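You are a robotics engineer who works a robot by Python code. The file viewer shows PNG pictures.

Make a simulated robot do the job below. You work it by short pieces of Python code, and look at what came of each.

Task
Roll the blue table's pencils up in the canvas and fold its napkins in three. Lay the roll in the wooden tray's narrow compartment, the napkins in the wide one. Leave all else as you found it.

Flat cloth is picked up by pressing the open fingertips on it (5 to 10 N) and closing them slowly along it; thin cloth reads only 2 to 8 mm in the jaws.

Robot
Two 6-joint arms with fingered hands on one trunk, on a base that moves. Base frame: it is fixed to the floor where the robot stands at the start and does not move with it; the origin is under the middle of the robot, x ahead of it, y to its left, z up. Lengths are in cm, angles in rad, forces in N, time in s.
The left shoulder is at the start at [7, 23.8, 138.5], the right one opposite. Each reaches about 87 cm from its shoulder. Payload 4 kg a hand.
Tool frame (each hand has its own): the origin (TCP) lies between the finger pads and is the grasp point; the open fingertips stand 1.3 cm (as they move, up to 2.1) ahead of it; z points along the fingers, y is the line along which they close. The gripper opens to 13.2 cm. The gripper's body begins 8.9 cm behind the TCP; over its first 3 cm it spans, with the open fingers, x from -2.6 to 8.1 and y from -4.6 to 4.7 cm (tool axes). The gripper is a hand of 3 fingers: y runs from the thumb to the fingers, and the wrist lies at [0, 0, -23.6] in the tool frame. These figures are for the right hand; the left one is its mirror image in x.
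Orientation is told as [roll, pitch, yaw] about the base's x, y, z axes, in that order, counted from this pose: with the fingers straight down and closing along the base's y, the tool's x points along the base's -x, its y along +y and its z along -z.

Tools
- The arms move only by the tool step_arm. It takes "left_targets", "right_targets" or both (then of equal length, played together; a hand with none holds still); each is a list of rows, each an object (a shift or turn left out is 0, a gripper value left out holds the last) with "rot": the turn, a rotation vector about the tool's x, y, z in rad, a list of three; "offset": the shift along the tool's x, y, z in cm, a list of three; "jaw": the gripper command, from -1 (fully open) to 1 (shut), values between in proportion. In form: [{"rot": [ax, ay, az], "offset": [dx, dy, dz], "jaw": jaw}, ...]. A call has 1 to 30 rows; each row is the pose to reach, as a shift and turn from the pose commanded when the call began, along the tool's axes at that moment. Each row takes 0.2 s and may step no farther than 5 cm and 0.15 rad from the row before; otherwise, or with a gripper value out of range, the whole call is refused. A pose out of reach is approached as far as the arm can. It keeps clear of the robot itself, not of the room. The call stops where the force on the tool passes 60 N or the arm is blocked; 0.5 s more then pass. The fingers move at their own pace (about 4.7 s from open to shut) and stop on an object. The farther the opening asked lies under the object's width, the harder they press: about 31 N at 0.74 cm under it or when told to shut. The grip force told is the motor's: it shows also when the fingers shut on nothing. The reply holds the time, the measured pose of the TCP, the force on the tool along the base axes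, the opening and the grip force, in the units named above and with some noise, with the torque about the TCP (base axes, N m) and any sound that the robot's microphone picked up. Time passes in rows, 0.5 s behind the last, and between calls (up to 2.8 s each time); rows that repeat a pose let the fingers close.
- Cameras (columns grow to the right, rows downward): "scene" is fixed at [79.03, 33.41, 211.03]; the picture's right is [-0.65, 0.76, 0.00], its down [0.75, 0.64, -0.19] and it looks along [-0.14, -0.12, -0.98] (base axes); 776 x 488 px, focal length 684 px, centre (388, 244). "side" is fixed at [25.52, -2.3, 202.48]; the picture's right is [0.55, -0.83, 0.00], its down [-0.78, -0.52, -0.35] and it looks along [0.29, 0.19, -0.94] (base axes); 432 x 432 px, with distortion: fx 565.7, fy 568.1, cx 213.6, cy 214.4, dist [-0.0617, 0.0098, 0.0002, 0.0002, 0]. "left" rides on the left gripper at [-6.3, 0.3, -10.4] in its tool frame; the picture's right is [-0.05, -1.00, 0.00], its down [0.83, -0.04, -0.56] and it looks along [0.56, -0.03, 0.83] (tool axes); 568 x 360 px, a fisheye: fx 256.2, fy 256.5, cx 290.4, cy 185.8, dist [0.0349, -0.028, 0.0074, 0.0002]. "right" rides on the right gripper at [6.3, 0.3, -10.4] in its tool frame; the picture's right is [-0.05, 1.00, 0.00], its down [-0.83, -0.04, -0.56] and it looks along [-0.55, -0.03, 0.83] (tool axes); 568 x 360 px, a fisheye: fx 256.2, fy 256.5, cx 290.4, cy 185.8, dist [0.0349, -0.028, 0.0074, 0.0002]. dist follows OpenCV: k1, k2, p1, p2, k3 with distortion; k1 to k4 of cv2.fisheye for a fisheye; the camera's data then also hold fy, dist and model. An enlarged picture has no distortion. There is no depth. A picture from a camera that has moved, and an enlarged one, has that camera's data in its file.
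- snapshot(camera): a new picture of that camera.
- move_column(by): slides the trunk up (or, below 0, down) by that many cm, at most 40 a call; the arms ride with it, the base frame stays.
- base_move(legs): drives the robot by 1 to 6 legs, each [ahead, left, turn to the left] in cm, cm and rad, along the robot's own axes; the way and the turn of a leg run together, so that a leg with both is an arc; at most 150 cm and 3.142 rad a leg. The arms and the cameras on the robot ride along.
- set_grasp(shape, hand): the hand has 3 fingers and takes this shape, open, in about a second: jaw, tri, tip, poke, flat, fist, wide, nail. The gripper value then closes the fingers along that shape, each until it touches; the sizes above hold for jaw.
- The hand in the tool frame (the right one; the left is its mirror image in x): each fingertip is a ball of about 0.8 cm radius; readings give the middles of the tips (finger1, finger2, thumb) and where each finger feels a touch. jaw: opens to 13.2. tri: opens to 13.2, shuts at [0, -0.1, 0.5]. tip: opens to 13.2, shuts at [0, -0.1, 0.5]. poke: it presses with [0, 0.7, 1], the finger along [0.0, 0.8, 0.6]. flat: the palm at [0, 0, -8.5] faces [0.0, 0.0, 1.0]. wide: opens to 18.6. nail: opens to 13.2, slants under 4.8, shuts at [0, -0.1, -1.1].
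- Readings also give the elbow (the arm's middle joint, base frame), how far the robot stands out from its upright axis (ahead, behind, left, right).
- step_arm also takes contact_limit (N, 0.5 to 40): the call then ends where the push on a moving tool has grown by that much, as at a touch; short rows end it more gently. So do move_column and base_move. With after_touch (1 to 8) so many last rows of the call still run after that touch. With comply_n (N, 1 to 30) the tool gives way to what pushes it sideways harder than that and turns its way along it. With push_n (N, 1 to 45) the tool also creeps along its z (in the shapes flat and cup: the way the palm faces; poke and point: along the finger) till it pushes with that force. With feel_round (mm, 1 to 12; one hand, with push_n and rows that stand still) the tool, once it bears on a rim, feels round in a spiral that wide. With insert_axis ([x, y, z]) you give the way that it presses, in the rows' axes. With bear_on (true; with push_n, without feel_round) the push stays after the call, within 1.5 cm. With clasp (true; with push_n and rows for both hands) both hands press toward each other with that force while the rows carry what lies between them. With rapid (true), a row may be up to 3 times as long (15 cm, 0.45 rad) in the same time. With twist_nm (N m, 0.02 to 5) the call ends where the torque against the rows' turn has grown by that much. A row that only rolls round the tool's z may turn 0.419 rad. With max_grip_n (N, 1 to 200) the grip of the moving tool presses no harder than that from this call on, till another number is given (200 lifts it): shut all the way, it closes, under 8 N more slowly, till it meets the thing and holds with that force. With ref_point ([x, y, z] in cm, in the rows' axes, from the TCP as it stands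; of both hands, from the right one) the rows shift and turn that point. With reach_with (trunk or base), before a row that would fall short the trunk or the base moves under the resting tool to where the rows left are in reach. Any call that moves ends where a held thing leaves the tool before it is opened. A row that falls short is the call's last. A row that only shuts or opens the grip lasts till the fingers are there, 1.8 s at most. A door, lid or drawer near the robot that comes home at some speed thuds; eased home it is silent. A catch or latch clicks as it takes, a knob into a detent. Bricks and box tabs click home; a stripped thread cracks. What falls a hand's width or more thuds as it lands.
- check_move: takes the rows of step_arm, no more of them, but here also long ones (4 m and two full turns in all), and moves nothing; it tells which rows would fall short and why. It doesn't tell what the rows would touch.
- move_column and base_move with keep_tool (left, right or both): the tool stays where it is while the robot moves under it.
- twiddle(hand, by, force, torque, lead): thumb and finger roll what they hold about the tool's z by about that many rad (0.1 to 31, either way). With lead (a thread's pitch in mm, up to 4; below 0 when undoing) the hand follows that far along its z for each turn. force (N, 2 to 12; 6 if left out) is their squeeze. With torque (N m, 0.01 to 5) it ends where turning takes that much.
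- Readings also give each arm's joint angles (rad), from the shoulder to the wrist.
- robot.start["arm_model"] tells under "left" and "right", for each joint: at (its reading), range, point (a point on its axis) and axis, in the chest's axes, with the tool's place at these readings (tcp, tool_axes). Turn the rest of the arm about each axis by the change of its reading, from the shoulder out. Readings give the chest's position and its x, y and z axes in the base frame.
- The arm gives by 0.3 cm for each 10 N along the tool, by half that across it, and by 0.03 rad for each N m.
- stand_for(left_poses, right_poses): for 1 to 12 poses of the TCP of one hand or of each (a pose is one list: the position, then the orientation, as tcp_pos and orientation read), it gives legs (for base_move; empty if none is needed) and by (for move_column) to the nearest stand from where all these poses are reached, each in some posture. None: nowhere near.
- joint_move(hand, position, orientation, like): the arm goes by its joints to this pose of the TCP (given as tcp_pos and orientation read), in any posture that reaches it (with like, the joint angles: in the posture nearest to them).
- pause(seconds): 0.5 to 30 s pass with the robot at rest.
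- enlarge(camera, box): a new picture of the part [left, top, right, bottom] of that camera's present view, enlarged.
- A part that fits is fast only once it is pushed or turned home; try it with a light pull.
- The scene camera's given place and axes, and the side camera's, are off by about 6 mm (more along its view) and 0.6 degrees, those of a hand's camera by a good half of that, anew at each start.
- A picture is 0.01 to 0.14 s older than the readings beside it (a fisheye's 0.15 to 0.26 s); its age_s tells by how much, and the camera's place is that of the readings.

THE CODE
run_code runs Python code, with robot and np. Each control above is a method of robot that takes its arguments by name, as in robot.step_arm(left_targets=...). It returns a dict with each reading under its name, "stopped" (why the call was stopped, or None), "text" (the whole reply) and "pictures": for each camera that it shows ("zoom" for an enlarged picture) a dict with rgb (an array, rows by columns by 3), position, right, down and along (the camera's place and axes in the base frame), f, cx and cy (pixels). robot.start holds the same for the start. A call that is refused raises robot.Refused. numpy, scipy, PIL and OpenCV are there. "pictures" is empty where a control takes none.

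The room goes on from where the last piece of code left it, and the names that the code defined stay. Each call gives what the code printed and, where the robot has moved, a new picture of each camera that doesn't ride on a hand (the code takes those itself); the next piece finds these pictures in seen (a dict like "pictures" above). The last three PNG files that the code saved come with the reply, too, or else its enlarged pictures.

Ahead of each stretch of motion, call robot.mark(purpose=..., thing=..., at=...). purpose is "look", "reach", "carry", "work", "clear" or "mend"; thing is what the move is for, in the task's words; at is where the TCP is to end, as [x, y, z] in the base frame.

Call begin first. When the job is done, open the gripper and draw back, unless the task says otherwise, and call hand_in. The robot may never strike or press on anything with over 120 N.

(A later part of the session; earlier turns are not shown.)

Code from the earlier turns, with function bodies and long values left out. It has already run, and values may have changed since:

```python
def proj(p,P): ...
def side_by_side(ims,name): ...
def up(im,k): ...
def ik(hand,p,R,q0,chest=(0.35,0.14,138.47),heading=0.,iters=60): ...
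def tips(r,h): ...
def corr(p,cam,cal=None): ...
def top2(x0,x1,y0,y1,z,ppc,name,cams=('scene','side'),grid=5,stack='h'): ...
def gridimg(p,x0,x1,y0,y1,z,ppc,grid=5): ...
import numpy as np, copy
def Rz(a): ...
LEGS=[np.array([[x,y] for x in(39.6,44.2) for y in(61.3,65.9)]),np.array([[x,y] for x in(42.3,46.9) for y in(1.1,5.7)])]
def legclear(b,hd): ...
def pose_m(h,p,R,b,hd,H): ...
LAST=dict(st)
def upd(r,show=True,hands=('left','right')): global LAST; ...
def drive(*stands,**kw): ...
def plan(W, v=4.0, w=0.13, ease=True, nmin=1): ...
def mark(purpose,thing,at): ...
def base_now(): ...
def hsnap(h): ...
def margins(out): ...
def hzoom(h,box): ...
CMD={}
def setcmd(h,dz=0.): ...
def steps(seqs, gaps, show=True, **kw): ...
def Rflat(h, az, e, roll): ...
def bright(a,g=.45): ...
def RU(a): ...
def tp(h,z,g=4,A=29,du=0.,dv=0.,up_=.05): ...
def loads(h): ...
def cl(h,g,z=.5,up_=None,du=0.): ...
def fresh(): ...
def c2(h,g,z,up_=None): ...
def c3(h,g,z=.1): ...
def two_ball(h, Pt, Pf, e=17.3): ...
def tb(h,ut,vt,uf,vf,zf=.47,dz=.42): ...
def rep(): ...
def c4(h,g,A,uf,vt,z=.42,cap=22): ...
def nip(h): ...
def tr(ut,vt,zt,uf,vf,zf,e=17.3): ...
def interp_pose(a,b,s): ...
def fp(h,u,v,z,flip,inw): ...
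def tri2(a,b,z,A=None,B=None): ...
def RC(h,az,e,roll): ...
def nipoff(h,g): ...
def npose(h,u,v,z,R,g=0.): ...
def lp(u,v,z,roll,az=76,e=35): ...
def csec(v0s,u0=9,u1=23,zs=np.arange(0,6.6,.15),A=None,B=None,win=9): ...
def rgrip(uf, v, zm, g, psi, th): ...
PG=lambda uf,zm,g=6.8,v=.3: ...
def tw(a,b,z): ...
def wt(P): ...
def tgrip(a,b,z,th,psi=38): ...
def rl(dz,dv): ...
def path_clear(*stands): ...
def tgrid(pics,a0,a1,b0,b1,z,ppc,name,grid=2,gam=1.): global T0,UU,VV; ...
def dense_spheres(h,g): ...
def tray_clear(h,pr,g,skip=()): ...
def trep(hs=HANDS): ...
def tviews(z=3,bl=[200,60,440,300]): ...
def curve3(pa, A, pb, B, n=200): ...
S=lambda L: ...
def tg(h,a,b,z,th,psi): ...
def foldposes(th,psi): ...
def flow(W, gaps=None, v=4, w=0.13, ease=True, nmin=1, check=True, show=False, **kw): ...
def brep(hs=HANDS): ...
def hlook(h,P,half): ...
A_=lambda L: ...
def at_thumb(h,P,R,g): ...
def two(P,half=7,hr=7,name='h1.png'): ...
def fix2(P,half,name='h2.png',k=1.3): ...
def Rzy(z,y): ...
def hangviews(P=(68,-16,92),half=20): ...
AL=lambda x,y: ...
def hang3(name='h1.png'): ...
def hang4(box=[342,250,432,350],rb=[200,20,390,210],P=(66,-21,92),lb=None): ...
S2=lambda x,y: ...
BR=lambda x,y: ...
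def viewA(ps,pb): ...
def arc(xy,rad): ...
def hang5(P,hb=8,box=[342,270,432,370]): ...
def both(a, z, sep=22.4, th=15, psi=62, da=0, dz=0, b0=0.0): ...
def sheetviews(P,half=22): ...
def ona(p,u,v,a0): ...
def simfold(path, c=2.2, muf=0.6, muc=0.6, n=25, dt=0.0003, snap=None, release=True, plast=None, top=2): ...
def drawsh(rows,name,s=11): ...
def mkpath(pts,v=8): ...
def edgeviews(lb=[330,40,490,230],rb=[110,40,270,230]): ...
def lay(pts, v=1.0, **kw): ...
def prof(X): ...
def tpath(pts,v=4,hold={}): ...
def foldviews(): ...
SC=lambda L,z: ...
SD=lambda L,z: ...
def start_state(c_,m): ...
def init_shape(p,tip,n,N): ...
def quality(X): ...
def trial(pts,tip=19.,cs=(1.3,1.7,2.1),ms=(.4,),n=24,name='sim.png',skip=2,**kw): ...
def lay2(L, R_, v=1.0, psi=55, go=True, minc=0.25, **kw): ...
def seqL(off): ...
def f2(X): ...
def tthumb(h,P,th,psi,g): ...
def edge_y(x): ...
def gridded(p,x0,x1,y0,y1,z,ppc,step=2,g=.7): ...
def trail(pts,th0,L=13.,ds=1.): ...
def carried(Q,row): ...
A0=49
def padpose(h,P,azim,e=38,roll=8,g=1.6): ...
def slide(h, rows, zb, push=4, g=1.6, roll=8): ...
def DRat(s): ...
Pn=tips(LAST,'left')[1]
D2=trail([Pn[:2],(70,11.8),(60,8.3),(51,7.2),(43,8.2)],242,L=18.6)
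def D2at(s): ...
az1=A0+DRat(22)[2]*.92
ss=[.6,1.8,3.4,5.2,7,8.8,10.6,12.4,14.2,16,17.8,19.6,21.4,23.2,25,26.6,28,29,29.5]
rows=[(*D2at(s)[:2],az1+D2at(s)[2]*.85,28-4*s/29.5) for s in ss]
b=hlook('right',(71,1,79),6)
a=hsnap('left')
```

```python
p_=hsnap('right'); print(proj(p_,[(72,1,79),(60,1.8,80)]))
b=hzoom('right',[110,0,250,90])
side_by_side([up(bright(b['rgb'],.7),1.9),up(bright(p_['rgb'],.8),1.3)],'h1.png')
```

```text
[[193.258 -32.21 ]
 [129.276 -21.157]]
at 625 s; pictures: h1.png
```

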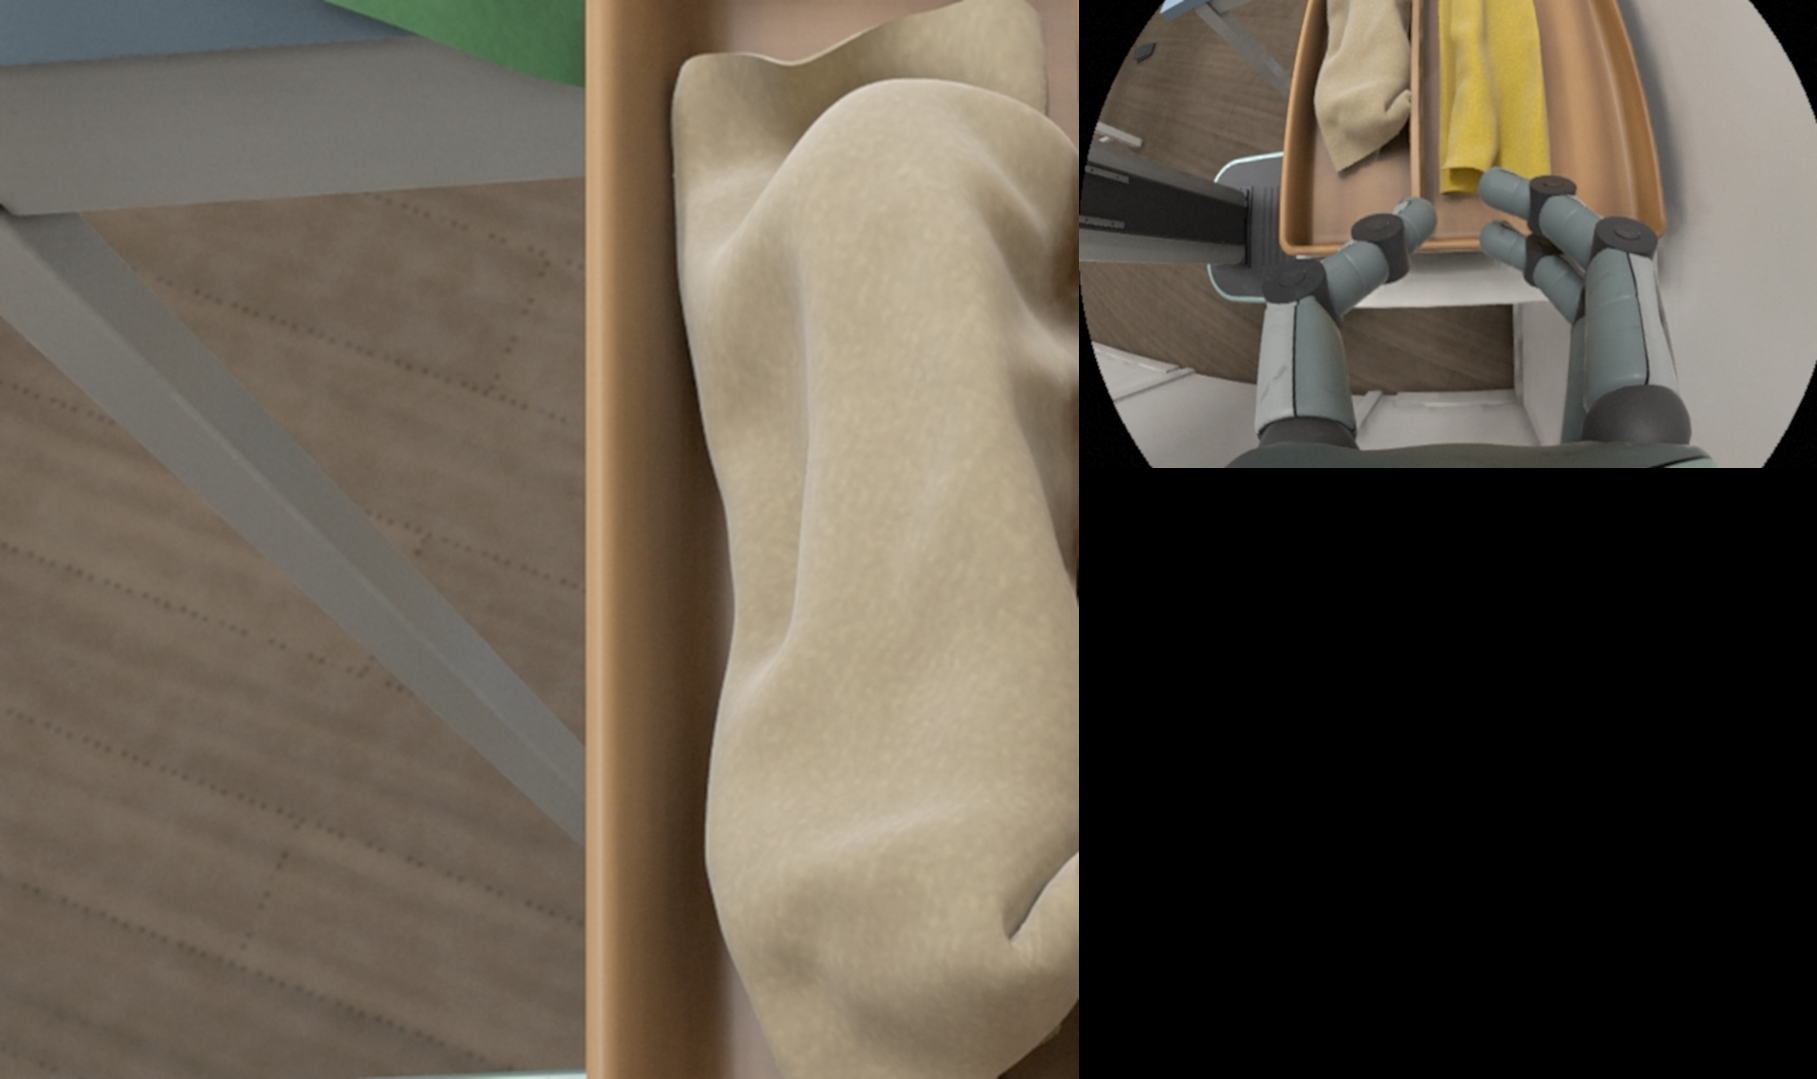

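```python
azn=az1+D2at(29.5)[2]*.85; print(azn)
hop=[padpose('left',P,azn,24) for P in[(51.5,7.2,81.5),(52.6,7.1,81.9),(53.5,7.0,81.5),(53.6,7.0,81.0),(53.6,7.0,80.83)]]
mark('reach','green napkin',hop[-1][0])
steps({'left':hop},{'left':[None]*5},show=False); brep(['left'])
xs=[53.6,53.6,53.1,52.1,50.8,49.4,48,46.6,45.4,44.4,43.7,43.3]
rows=[(x,7.0+.3*(53.6-x)/10,azn-.45*(53.6-x),24) for x in xs]
mark('work','green napkin',padpose('left',(43.3,7.3,80.8),azn-4.6,24)[0])
slide('left',rows,80.82)
pp=top2(32,76,-6,30,80.0,22,'h1.png',cams=('scene',),grid=2)
a=hsnap('left'); side_by_side([up(bright(a['rgb'],.8),2.2)],'h2.png')
```

```text
-56.90482439106307
left None tcp [52.12, 6.17, 81.87] gap 1.6 grip 0.1 tips [[53.8, 6.1, 82.9], [53.7, 7.1, 80.9], [50.9, 5.0, 81.5]] F [-1.5, 0.5, 3.5]
{'left': (0.0, 8, 2.32)}
Traceback (most recent call last):
  File "code288", line 8, in <module>
    slide('left',rows,80.82)
    ~~~~~^^^^^^^^^^^^^^^^^^^
  File "code283", line 3, in slide
    seq=[padpose(h,(r_[0],r_[1],zb),r_[2],r_[3],roll,g) for r_ in rows]; m=margins({h:seq}); print({k:v[:3] for k,v in m.items()}); assert m[h][0]>0
                                                                                                                                           ^^^^^^^^^
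AssertionError
at 626 s; pictures: scene, side
```

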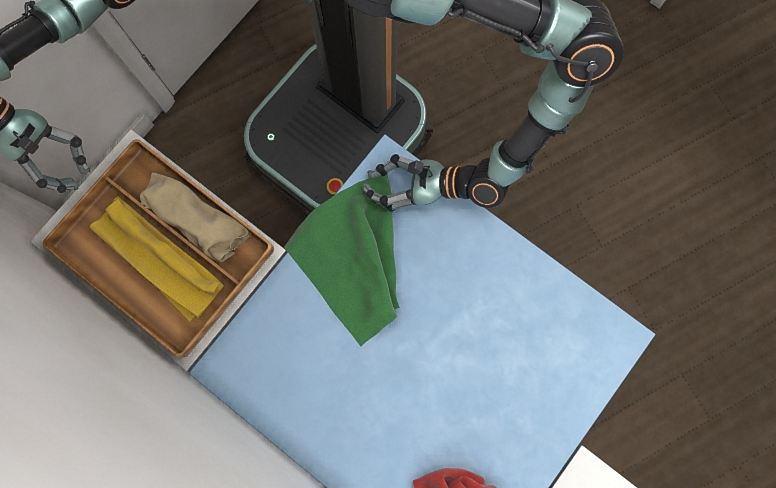

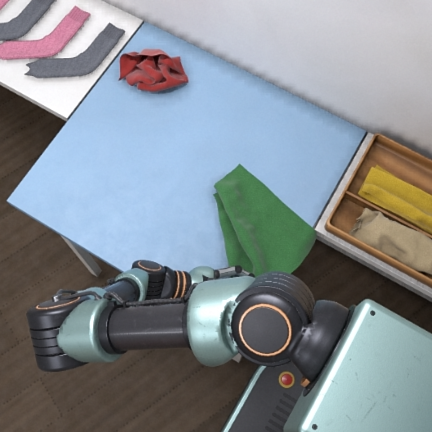

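```python
print(LAST['left_joint angles'])
for daz in (-.45,0,.5,1.0):
  for e1 in (24,20):
    seq=[padpose('left',(x,7.0+.3*(53.6-x)/10,80.82),azn+daz*(53.6-x),24+(e1-24)*(53.6-x)/10.3) for x in xs]; print(daz,e1,margins({'left':seq}))
Wc=[(24,-22,.6),(23,-22.5,.55),(22,-21,.5),(25,-23,.65),(24,-23,.7)]
for W_ in Wc:
    mr=[round(pose_m('right',(60,-.3,79.5),Rflat('right',az,e,90),W_[:2],W_[2],131.5),2) for az,e in((75,0),(90,0),(100,0),(90,-15),(100,-15))]
    ml=[round(pose_m('left',(40,7.3,80),Rflat('left',-az,e,90),W_[:2],W_[2],131.5),2) for az,e in((10,0),(20,0),(35,0),(20,-15))]
    print(W_,round(legclear(W_[:2],W_[2]),1),mr,ml)
```

```text
[-1.018, 0.909, 0.0, 1.653, 2.681, -0.862, -1.066]
-0.45 24 {'left': (0.0, 8, 2.32, [-1.15, 0.9, 0.0, 1.58, 2.74, -1.01, -1.31])}
-0.45 20 {'left': (0.03, 11, 0.02, [-1.12, 0.84, 0.0, 1.5, 2.69, -1.13, -1.28])}
0 24 {'left': (0.0, 7, 3.91, [-1.15, 0.88, 0.0, 1.6, 2.81, -0.97, -1.34])}
0 20 {'left': (0.0, 11, 0.02, [-1.15, 0.82, 0.0, 1.51, 2.75, -1.09, -1.32])}
0.5 24 {'left': (0.0, 6, 5.17, [-1.15, 0.84, 0.0, 1.62, 2.86, -0.94, -1.39])}
0.5 20 {'left': (0.0, 8, 1.54, [-1.15, 0.78, 0.0, 1.53, 2.82, -1.06, -1.35])}
1.0 24 {'left': (0.0, 6, 5.8, [-1.15, 0.8, 0.0, 1.64, 2.86, -0.9, -1.43])}
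1.0 20 {'left': (0.0, 7, 2.56, [-1.15, 0.75, 0.0, 1.55, 2.86, -1.02, -1.39])}
(24, -22, 0.6) 4.1 [np.float64(0.03), np.float64(0.12), np.float64(0.16), np.float64(0.11), np.float64(-0.99)] [np.float64(0.19), np.float64(0.1), np.float64(-0.04), np.float64(0.11)]
(23, -22.5, 0.55) 4.8 [np.float64(0.01), np.float64(0.09), np.float64(0.13), np.float64(0.09), np.float64(-1.04)] [np.float64(0.2), np.float64(0.11), np.float64(-0.04), np.float64(0.11)]
(22, -21, 0.5) 4.4 [np.float64(0.02), np.float64(0.1), np.float64(0.13), np.float64(-0.99), np.float64(-1.07)] [np.float64(0.17), np.float64(0.07), np.float64(-0.07), np.float64(0.09)]
(25, -23, 0.65) 4.4 [np.float64(0.02), np.float64(0.12), np.float64(0.16), np.float64(0.11), np.float64(0.15)] [np.float64(0.22), np.float64(0.13), np.float64(-0.02), np.float64(0.13)]
(24, -23, 0.7) 5.5 [np.float64(0.06), np.float64(0.16), np.float64(0.2), np.float64(0.15), np.float64(0.18)] [np.float64(0.19), np.float64(0.1), np.float64(-0.04), np.float64(0.11)]
at 626 s; pictures: none, as the robot has not moved
```

```python
p,R=CMD['left']
r=upd(robot.step_arm(left_targets=[{}],push_n=4.5,bear_on=True,insert_axis=(R.T@[0,0,-1]).round(4).tolist()),hands=('left',))
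r=upd(robot.base_move(legs=[[-10.2,.5,0]])); print(r['robot x, y, heading']); setcmd('left'); setcmd('right'); brep(['left'])
pp=top2(32,76,-6,30,80.0,22,'h1.png',cams=('scene','side'),grid=2)
a=hsnap('left'); side_by_side([up(bright(a['rgb'],.8),2.2)],'h2.png')
```

```text
l [52.13, 6.16, 81.86] [0.297, -1.129, -1.319] F [-1.6, -0.1, 3.3] gap 1.61 grip 0.0
   left_still pressing with: 4.5 | left_touch: [-, [1.69, 1.45, 1.45], -] | left joints allow a turn about the tool's z of: [1.92, -4.014]
l [41.48, 6.23, 81.85] [0.3, -1.129, -1.319] F [-0.8, -0.1, 2.1] gap 1.63 grip 0.0
r [77.37, -33.16, 92.02] [0.009, 0.66, -1.518] F [-0.8, 0.1, 0.0] gap 1.67 grip 0.0
   left_touch: [-, [1.6, 1.42, 1.47], -]
[23.21, -25.84, 0.038]
left None tcp [41.48, 6.23, 81.85] gap 1.63 grip 0.0 tips [[43.2, 6.2, 82.9], [42.9, 7.1, 80.8], [40.2, 5.1, 81.4]] F [-0.8, -0.1, 2.1]
at 631 s; pictures: scene, side, h1.png, h2.png
```

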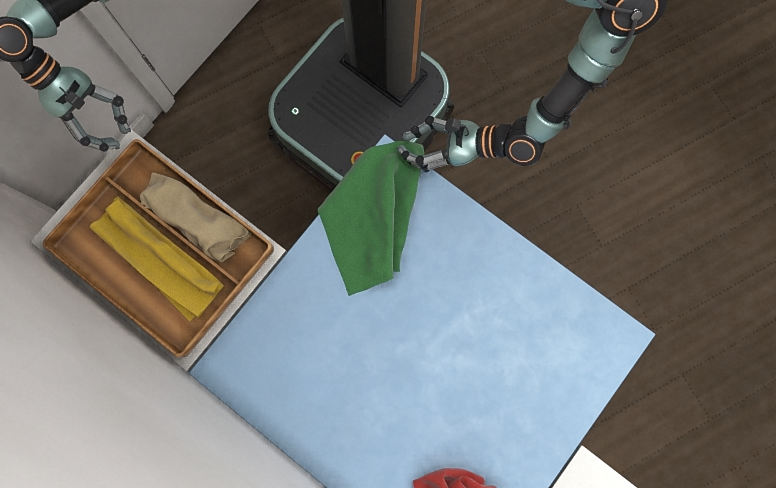

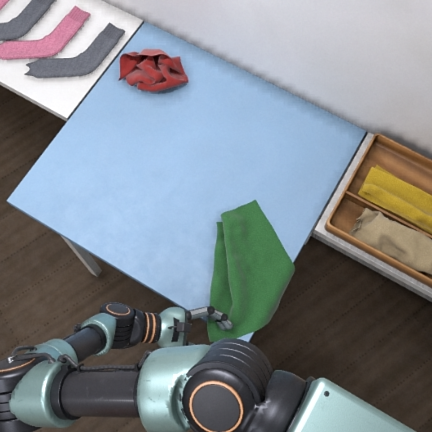

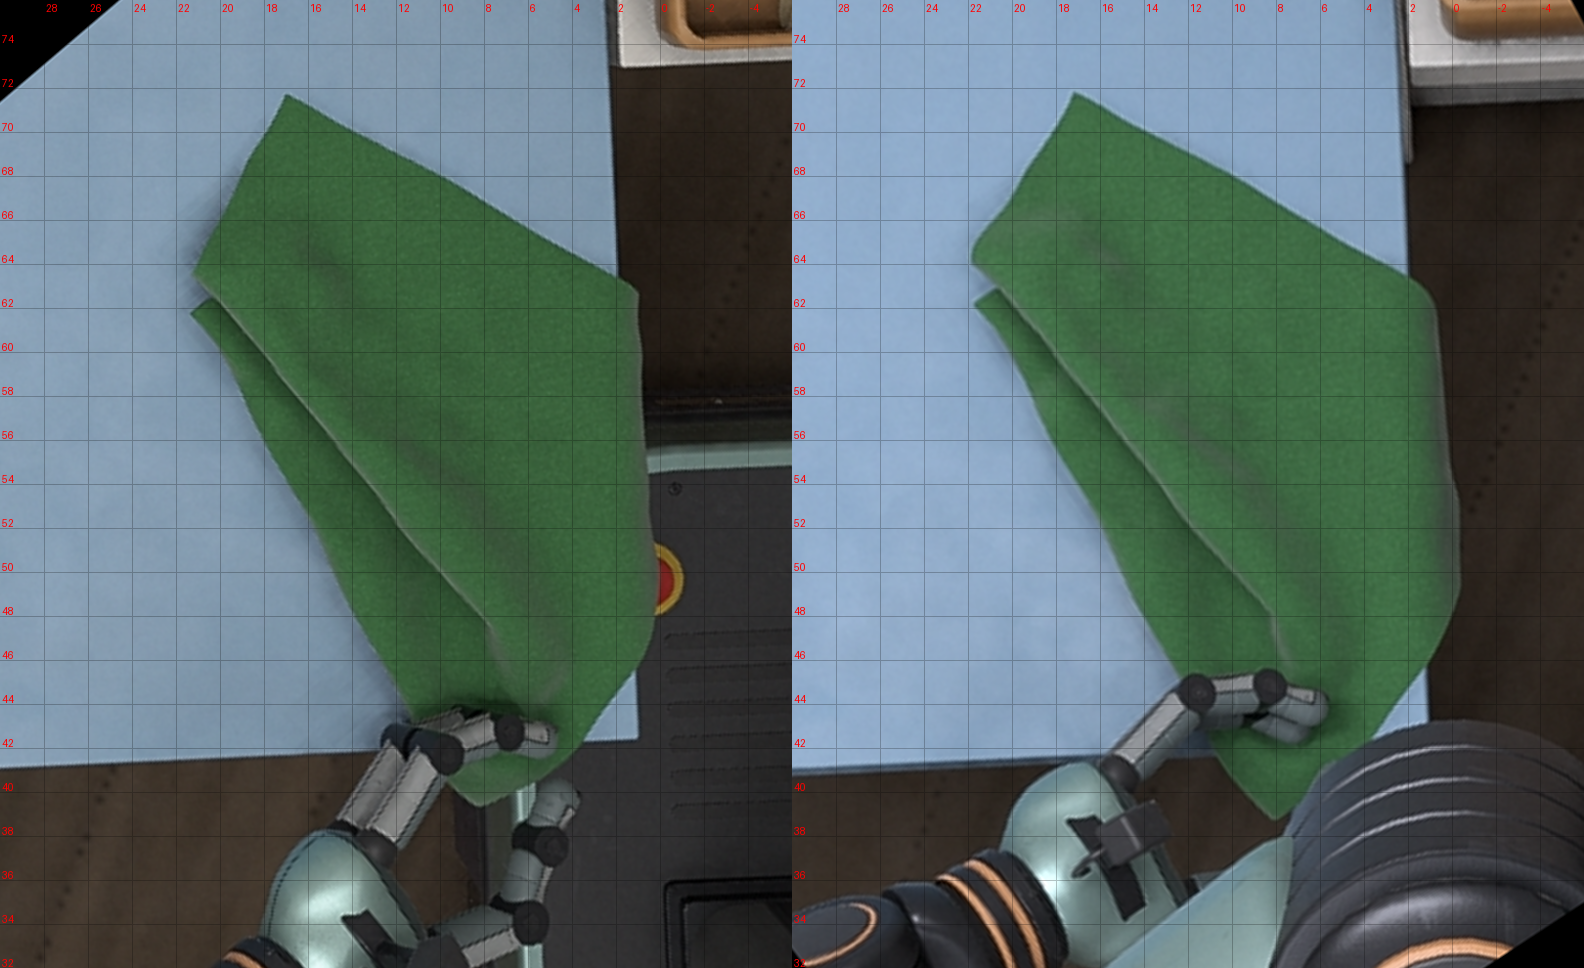

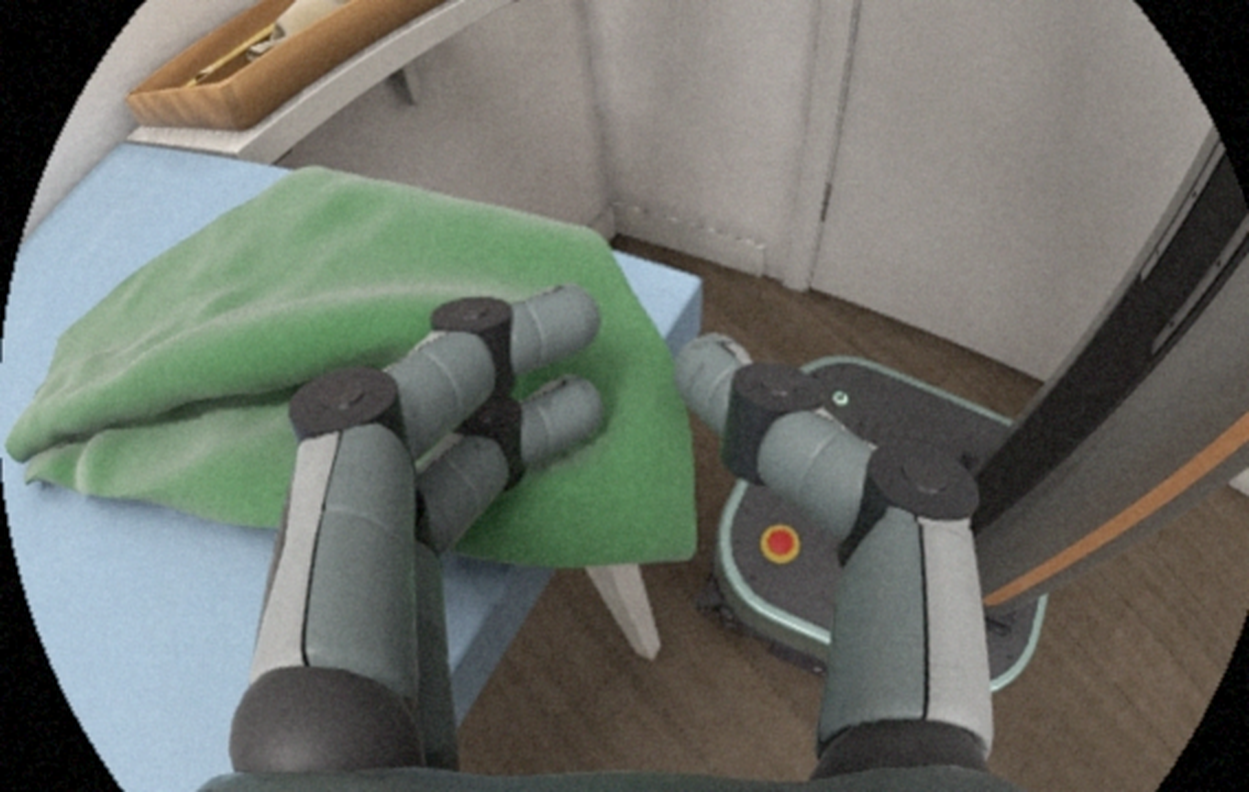

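```python
s=corr(robot.snapshot(camera='scene')['pictures']['scene'],'scene')
side_by_side([bright(gridimg(s,-10,60,-62,10,z,10,5),.6) for z in (20,28)],'h1.png')
for W_ in [(23.2,-25.8,.6),(23.2,-25.8,.7),(24,-24,.6),(24,-23,.65),(24,-23,.7),(25,-24,.7)]:
  for H in (116,122,127,131.5):
    mr=[round(float(pose_m('right',P,Rflat('right',az,e,90),W_[:2],W_[2],H)),2) for P,az,e in(((58.5,1,72),85,-25),((58.5,1,72),85,-10),((58.5,-4,78),85,-20),((58.5,-4,78),85,0))]
    ml=[round(float(pose_m('left',(40,8,79.5),Rflat('left',-az,e,90),W_[:2],W_[2],H)),2) for az,e in((0,0),(12,0),(5,-20))]
    print(W_,H,round(legclear(W_[:2],W_[2]),1),mr,ml)
```

```text
(23.2, -25.8, 0.6) 116 7.0 [-0.01, -0.02, 0.04, 0.03] [0.38, 0.32, 0.34]
(23.2, -25.8, 0.6) 122 7.0 [-1.08, 0.01, 0.06, 0.06] [0.43, 0.29, 0.3]
(23.2, -25.8, 0.6) 127 7.0 [-1.31, -1.0, 0.08, 0.07] [0.38, 0.27, 0.28]
(23.2, -25.8, 0.6) 131.5 7.0 [-1.52, -1.21, -1.07, 0.09] [0.35, 0.25, 0.26]
(23.2, -25.8, 0.7) 116 7.9 [0.04, 0.04, 0.1, 0.11] [0.45, 0.28, 0.29]
(23.2, -25.8, 0.7) 122 7.9 [-1.03, 0.06, 0.11, 0.12] [0.38, 0.25, 0.26]
(23.2, -25.8, 0.7) 127 7.9 [-1.26, 0.07, 0.12, 0.13] [0.34, 0.23, 0.25]
(23.2, -25.8, 0.7) 131.5 7.9 [-1.48, -1.17, -1.03, 0.13] [0.31, 0.22, 0.23]
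(24, -24, 0.6) 116 5.3 [0.0, -0.0, 0.06, 0.06] [0.33, 0.27, 0.31]
(24, -24, 0.6) 122 5.3 [-1.04, 0.03, 0.08, 0.08] [0.4, 0.26, 0.28]
(24, -24, 0.6) 127 5.3 [-1.27, 0.04, 0.09, 0.09] [0.36, 0.24, 0.26]
(24, -24, 0.6) 131.5 5.3 [-1.48, -1.18, -1.04, 0.1] [0.33, 0.23, 0.24]
(24, -23, 0.65) 116 5.2 [0.04, 0.04, 0.11, 0.13] [0.36, 0.23, 0.26]
(24, -23, 0.65) 122 5.2 [-1.0, 0.06, 0.12, 0.14] [0.36, 0.21, 0.24]
(24, -23, 0.65) 127 5.2 [-1.24, 0.08, 0.13, 0.14] [0.32, 0.2, 0.23]
(24, -23, 0.65) 131.5 5.2 [-1.45, -1.15, -1.01, 0.14] [0.29, 0.2, 0.22]
(24, -23, 0.7) 116 5.5 [0.06, 0.07, 0.14, 0.17] [0.39, 0.21, 0.24]
(24, -23, 0.7) 122 5.5 [0.08, 0.09, 0.15, 0.17] [0.33, 0.2, 0.22]
(24, -23, 0.7) 127 5.5 [-1.22, 0.1, 0.15, 0.17] [0.3, 0.19, 0.21]
(24, -23, 0.7) 131.5 5.5 [-1.43, -1.13, -0.99, 0.17] [0.28, 0.18, 0.21]
(25, -24, 0.7) 116 5.4 [0.04, 0.04, 0.1, 0.12] [0.4, 0.27, 0.29]
(25, -24, 0.7) 122 5.4 [-0.99, 0.06, 0.12, 0.13] [0.38, 0.24, 0.26]
(25, -24, 0.7) 127 5.4 [-1.22, 0.07, 0.12, 0.13] [0.34, 0.23, 0.24]
(25, -24, 0.7) 131.5 5.4 [-1.44, -1.13, -0.99, 0.14] [0.31, 0.22, 0.23]
at 631 s; pictures: h1.png
```

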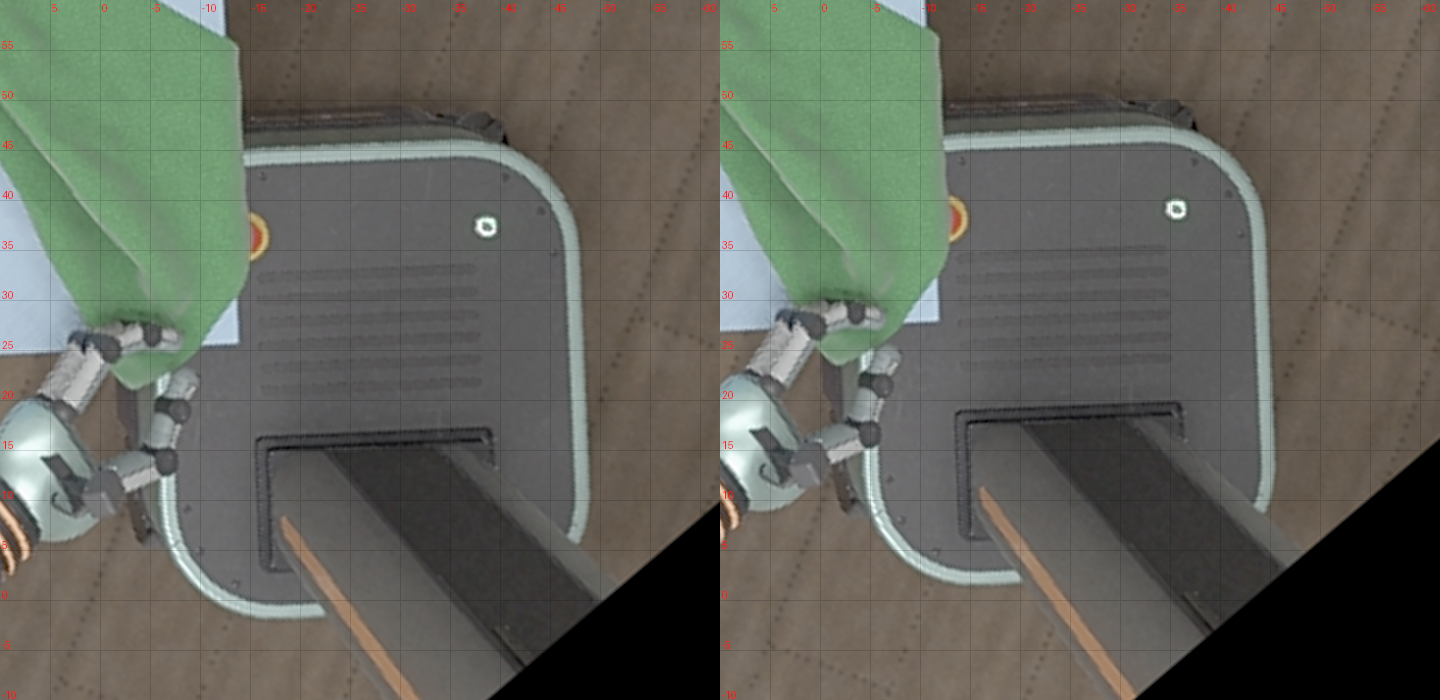

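```python
def legclear(b,hd,rr=7.):
    P=(np.vstack(LEGS)-np.array(b))@Rz(hd)[:2,:2]
    d=np.maximum(np.abs(P)-[24.3-rr,22.5-rr],0); return float(np.linalg.norm(d,axis=1).min()-rr)
res=[]
for x in (19,21,23,25):
  for y in (-24,-22,-20,-18):
    for hd in (.55,.65,.75,.85):
      lc=legclear((x,y),hd)
      if lc<3.5: continue
      for H in (118,122,126):
        mr=[round(float(pose_m('right',P,Rflat('right',az,e,90),(x,y),hd,H)),2) for P,az,e in(((58.5,0,73),85,-20),((58.5,-4,78),85,-15))]
        ml=[round(float(pose_m('left',(40,8,79.5),Rflat('left',-az,e,90),(x,y),hd,H)),2) for az,e in((0,0),(5,-15))]
        res.append((min(mr+ml),x,y,hd,H,round(lc,1),path_clear((x,y,hd)),mr,ml))
res.sort(reverse=True)
for r_ in res[:22]: print(r_)
```

```text
(0.16, 25, -22, 0.85, 126, 4.5, 1.5, [0.16, 0.22], [0.24, 0.18])
(0.16, 25, -22, 0.85, 122, 4.5, 1.5, [0.16, 0.23], [0.25, 0.18])
(0.16, 25, -22, 0.85, 118, 4.5, 1.5, [0.16, 0.24], [0.27, 0.18])
(0.16, 23, -24, 0.85, 122, 7.3, 2.2, [0.16, 0.23], [0.24, 0.17])
(0.16, 23, -24, 0.85, 118, 7.3, 2.2, [0.16, 0.24], [0.26, 0.18])
(0.15, 21, -20, 0.65, 122, 5.4, 1.4, [0.15, 0.22], [0.21, 0.15])
(0.15, 21, -22, 0.75, 122, 7.0, 1.9, [0.17, 0.24], [0.21, 0.15])
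(0.15, 21, -22, 0.75, 118, 7.0, 1.9, [0.17, 0.26], [0.22, 0.15])
(0.15, 19, -24, 0.75, 122, 9.9, 2.5, [0.16, 0.24], [0.21, 0.15])
(0.15, 19, -24, 0.75, 118, 9.9, 2.5, [0.16, 0.25], [0.22, 0.15])
(0.14, 25, -24, 0.85, 126, 6.0, 2.0, [0.14, 0.19], [0.27, 0.21])
(0.14, 23, -20, 0.75, 126, 4.2, 1.2, [0.14, 0.24], [0.2, 0.15])
(0.14, 23, -20, 0.75, 122, 4.2, 1.2, [0.17, 0.25], [0.21, 0.14])
(0.14, 23, -20, 0.75, 118, 4.2, 1.2, [0.17, 0.26], [0.22, 0.14])
(0.14, 23, -22, 0.85, 126, 5.8, 1.7, [0.17, 0.25], [0.19, 0.14])
(0.14, 23, -22, 0.85, 122, 5.8, 1.7, [0.18, 0.26], [0.2, 0.14])
(0.14, 23, -22, 0.85, 118, 5.8, 1.7, [0.19, 0.28], [0.21, 0.14])
(0.14, 23, -22, 0.75, 122, 5.6, 1.7, [0.14, 0.21], [0.26, 0.18])
(0.14, 23, -22, 0.75, 118, 5.6, 1.7, [0.14, 0.22], [0.28, 0.19])
(0.14, 21, -20, 0.65, 118, 5.4, 1.4, [0.14, 0.23], [0.23, 0.14])
(0.14, 21, -24, 0.85, 122, 8.6, 2.4, [0.19, 0.26], [0.19, 0.14])
(0.14, 21, -24, 0.75, 122, 8.4, 2.4, [0.14, 0.21], [0.26, 0.19])
at 631 s; pictures: none, as the robot has not moved
```

```python
WS=(21.5,-22,.77); b0=base_now(); print(b0,path_clear((21,-26,.4),WS))
def rel2w(b,rel): return np.r_[np.array(b[:2])+Rz(b[2])[:2,:2]@np.array(rel[:2],float),rel[2]]
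def w2rel(b,P): return np.r_[Rz(-b[2])[:2,:2]@(np.array(P[:2],float)-np.array(b[:2])),P[2]]
def from_stand(pr,bW,bN,dz=0.):
    # pose pr as wanted at stand bW -> the same pose on the robot at stand bN
    return rel2w(bN,w2rel(bW,pr[0]))+[0,0,dz],Rz(bN[2]-bW[2])@pr[1]
Lpre=at_thumb('left',(29,8.5,78.5),Rflat('left',-2,0,90),4); Rpre=at_thumb('right',(58.5,-8,70),Rflat('right',85,-15,90),4)
L1=from_stand(Lpre,WS,b0,9.5); R1=from_stand(Rpre,WS,b0,9.5); print(L1[0],R1[0])
pl,Rl=CMD['left']; pr,Rr=CMD['right']
Wl=[(pl+[0,0,2.5],Rl),(pl*.6+L1[0]*.4+[0,0,5],interp_pose((pl,Rl),L1,.35)[1]),L1]
Wr=[(pr+[-2,-.5,0],interp_pose((pr,Rr),R1,.08)[1]),(np.array([67,-37,89.5]),interp_pose((pr,Rr),R1,.45)[1]),R1]
def table_clear(h,pr,g,extra=0.):
    p,R=pr; S=dense_spheres(h,g); P=p+S[:,:3]@R.T-[42.4,1.05,0]; P=P@Rz(.045)
    d=np.linalg.norm(np.maximum(np.maximum(np.array([0,0,70.5])-P,P-np.array([60,65,80+extra])),0),axis=1)-S[:,3]; return round(float(d.min()),2),int(d.argmin())
out,kn=plan({'left':[CMD['left']]+Wl,'right':[CMD['right']]+Wr},3.5,.13); print(len(out['left']),margins(out))
print([table_clear('left',x,4)[0] for x in out['left']],min(tray_clear('right',x,4) for x in out['right']))
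for b_ in [b0,(21,-26,.2),(21,-26,.4),(21.3,-24,.6),WS]: print(table_clear('left',from_stand(L1,b0,b_),4,1.),table_clear('right',from_stand(R1,b0,b_),4))
print(table_clear('left',Lpre,4),table_clear('right',Rpre,4),pose_m('left',*Lpre,WS[:2],WS[2],122),pose_m('right',*Rpre,WS[:2],WS[2],122))
```

```text
[ 23.06  -25.355   0.042] 3.0
[48.624 -7.3   90.85 ] [ 59.169 -40.295  82.144]
15 {'left': (0.0, 1, 13.13, [-0.94, 0.38, 0.0, 1.9, 2.56, -0.82, -2.48]), 'right': (0.2, 0, 0.01, [-0.36, 0.16, 0.0, 1.12, 2.54, -1.29, -2.59])}
[1.27, 3.3, 5.22, 6.35, 7.18, 7.74, 7.71, 7.48, 7.14, 6.72, 6.48, 6.5, 6.7, 6.35, 6.21] (6.19, 'rend', 4)
(5.21, 16) (40.43, 8)
(5.24, 11) (35.06, 9)
(6.8, 10) (27.16, 9)
(9.93, 9) (17.22, 9)
(13.74, 9) (8.66, 9)
(11.95, 9) (8.67, 9) 0.3244087816565068 0.3040177795640141
at 631 s; pictures: none, as the robot has not moved
```

```python
def jtrace(h,seq,ch=None,hd=None,q=None):
    ch=LAST['chest position'] if ch is None else ch; hd=base_now()[2] if hd is None else hd; q=np.array(LAST[h+'_joint angles'] if q is None else q,float)
    for p,R in seq:
        q,e,m,pts=ik(h,p,R,q,ch,hd,40); print(p.round(1),q.round(2),round(e,2))
    return q
print(LAST['left_joint angles']); jtrace('left',out['left'])
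chW=(WS[0]+.35*np.cos(WS[2]),WS[1]+.35*np.sin(WS[2]),122)
for q0 in ([-.5,.3,0,1.7,2,-1,-1],[-.5,.3,0,1.7,-1,1,1]):
  jtrace('left',[Lpre,at_thumb('left',(40.5,8.2,77),Rflat('left',-2,0,90),4),at_thumb('left',(40.5,8.2,79),Rflat('left',-2,-15,90),4)],chW,WS[2],q0)
```

```text
[-1.016, 0.908, 0.0, 1.653, 2.677, -0.86, -1.066]
[41.5  6.2 83.1] [-1.06  0.97  0.    1.69  2.76 -0.83 -1.1 ] 0.0
[41.5  6.2 85. ] [-1.15  1.08  0.    1.76  2.86 -0.78 -1.28] 2.54
[41.8  5.6 86.6] [-1.15  1.16  0.    1.82  2.86 -0.75 -1.54] 7.08
[42.4  4.5 88.1] [-1.15  1.21  0.    1.86  2.86 -0.72 -1.78] 11.08
[43.1  3.1 89.3] [-1.15  1.22  0.    1.9   2.86 -0.69 -1.96] 13.13
[43.8  1.8 90.2] [-1.15  1.17  0.    1.96  2.86 -0.65 -2.06] 12.94
[44.4  0.6 90.5] [-1.15  1.08  0.    2.    2.86 -0.61 -2.1 ] 10.65
[45.  -0.4 90.6] [-1.15  0.96  0.    2.02  2.86 -0.6  -2.12] 7.42
[45.6 -1.5 90.6] [-1.15  0.85  0.    2.03  2.86 -0.6  -2.14] 4.3
[46.1 -2.5 90.7] [-1.12  0.75  0.    2.02  2.86 -0.61 -2.17] 1.37
[46.7 -3.6 90.8] [-1.08  0.65  0.    2.01  2.81 -0.65 -2.21] 0.0
[47.2 -4.7 90.8] [-1.04  0.56  0.    1.98  2.72 -0.69 -2.27] 0.0
[47.8 -5.7 90.8] [-1.    0.48  0.    1.95  2.65 -0.74 -2.35] 0.0
[48.3 -6.8 90.8] [-0.96  0.41  0.    1.92  2.59 -0.8  -2.43] 0.0
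[48.6 -7.3 90.9] [-0.94  0.38  0.    1.9   2.56 -0.82 -2.48] 0.0
[28.6  8.5 81.4] [-0.94  0.38  0.    1.9   2.56 -0.82 -2.48] 0.01
[40.1  8.2 79.8] [-0.68  0.03  0.    1.84  2.03 -0.82 -2.16] 0.01
[39.4  8.2 81.6] [-0.61  0.03  0.    1.65  2.33 -1.06 -2.42] 0.0
[28.6  8.5 81.4] [-0.94  0.38  0.    1.9  -0.58  0.82  0.66] 0.0
[40.1  8.2 79.8] [-0.68  0.03  0.    1.84 -1.11  0.82  0.98] 0.01
[39.4  8.2 81.6] [-0.61  0.03  0.    1.65 -0.81  1.06  0.72] 0.0
at 631 s; pictures: none, as the robot has not moved
```

```python
def wrist_interp(a,b,s,sr=None):
    R=interp_pose(a,b,s if sr is None else sr)[1]; wa=a[0]-23.62*a[1][:,2]; wb=b[0]-23.62*b[1][:,2]
    return wa*(1-s)+wb*s+23.62*R[:,2],R
A_=(pl+[.3,-.2,1.3],Rl)
Wl=[A_,wrist_interp(A_,L1,.35,.3),wrist_interp(A_,L1,.7,.65),L1]
Wr=[(pr+[-1,-.2,0],interp_pose((pr,Rr),R1,.04)[1]),(np.array([71.5,-35.5,91]),interp_pose((pr,Rr),R1,.3)[1]),(np.array([64,-38.5,87]),interp_pose((pr,Rr),R1,.65)[1]),R1]
out,kn=plan({'left':[CMD['left']]+Wl,'right':[CMD['right']]+Wr},3.5,.13); print(len(out['left']),margins(out))
cl=[table_clear('left',x,g)[0] for x,g in zip(out['left'],np.linspace(1.6,4,len(out['left'])))]; print(cl,min(tray_clear('right',x,4) for x in out['right']))
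assert min(cl[1:])>1.2 and all(m[0]>.03 for m in margins(out).values())
mark('reach','green napkin',(40.5,8.2,79.5))
flow({'left':Wl,'right':Wr},{'left':(1.6,4),'right':(1.6,4)},v=3.5)
drive((21,-26,.4),WS)
r=upd(robot.move_column(by=122-LAST['chest position'][2])); setcmd('left'); setcmd('right'); print(base_now(),LAST['chest position'])
a=hsnap('left'); b=hsnap('right'); side_by_side([up(bright(a['rgb'],.8),1.7),up(bright(b['rgb'],.8),1.7)],'h1.png')
```

```text
15 {'left': (0.08, 1, 0.01, [-0.94, 0.38, 0.0, 1.9, 2.56, -0.82, -2.48]), 'right': (0.2, 0, 0.01, [-0.36, 0.16, 0.0, 1.12, 2.54, -1.29, -2.59])}
[1.15, 1.82, 2.12, 2.06, 1.98, 2.08, 2.22, 2.36, 2.75, 3.36, 4.08, 4.89, 5.31, 5.86, 6.21] (6.19, 'rend', 4)
15 rows {'left': (0.08, 1, 0.01), 'right': (0.2, 0, 0.01)}
left None tcp [48.77, -7.35, 90.72] gap 3.78 grip 0.1 tips [[48.5, -8.7, 93.5], [50.0, -6.9, 93.6], [49.1, -7.6, 87.9]] F [-1.4, 0.5, -0.6]
right None tcp [59.32, -40.32, 82.08] gap 3.9 grip 0.0 tips [[58.3, -39.6, 85.0], [60.1, -41.3, 84.9], [60.1, -39.6, 79.3]] F [-1.0, -0.1, -0.5]
l [28.29, 8.25, 90.69] [1.569, 0.0, -1.527] F [-1.6, -0.6, -0.8] gap 3.78 grip 0.0
r [58.32, -9.07, 82.08] [1.829, 0.004, -0.079] F [-0.4, -0.7, -0.8] gap 3.9 grip 0.1
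base [21.84, -21.85, 0.781] chest [21.86, -22.06, 131.53]
l [28.27, 8.35, 81.21] [1.569, 0.0, -1.527] F [-1.7, -0.4, -0.5] gap 3.78 grip 0.0
r [58.28, -8.99, 72.59] [1.829, 0.004, -0.079] F [-0.7, -0.5, -0.4] gap 3.9 grip 0.1
[ 21.561 -22.216   0.779] [21.81, -21.97, 122.04]
at 639 s; pictures: scene, side, h1.png
```

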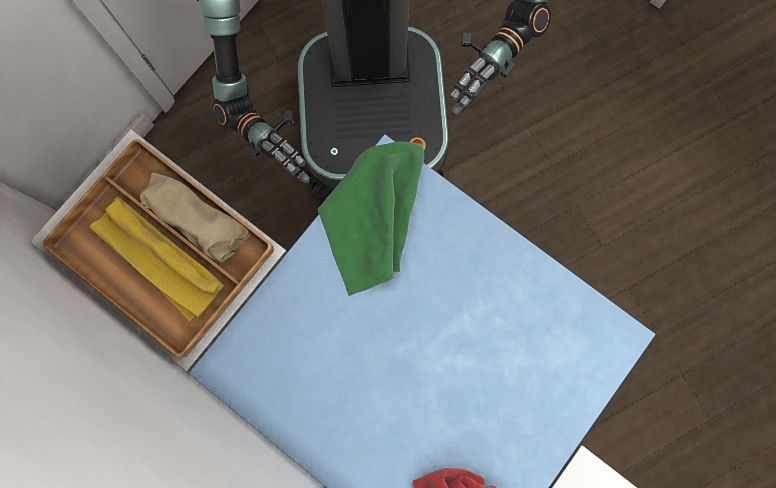

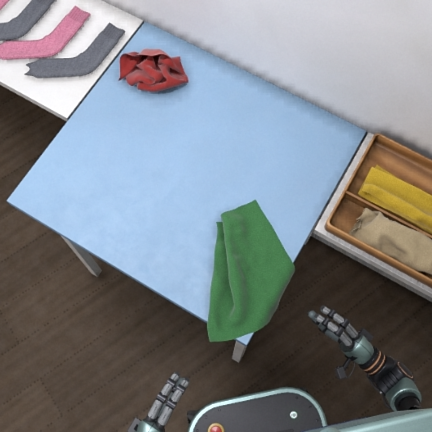

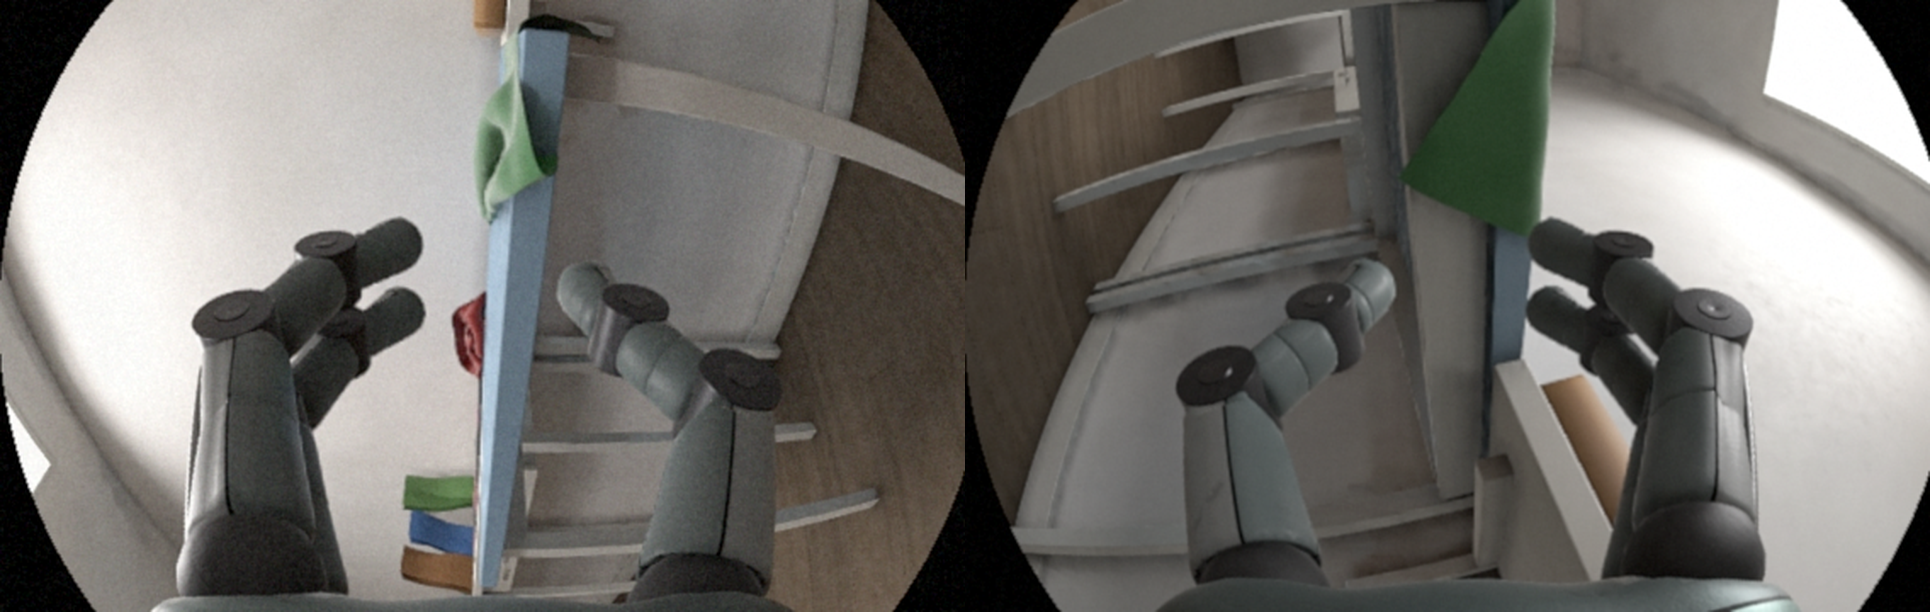

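```python
la=hzoom('left',[255,0,375,150]); rb=hzoom('right',[225,0,365,160])
print(la['rgb'].shape,rb['rgb'].shape)
side_by_side([up(bright(la['rgb'],.7),1.6),up(bright(rb['rgb'],.6),1.6)],'h1.png')
s1,s2=fix2((41,7.5,79.5),5,k=1.4)
```

```text
(568, 568, 3) (568, 568, 3)
at 639 s; pictures: h1.png, h2.png
```

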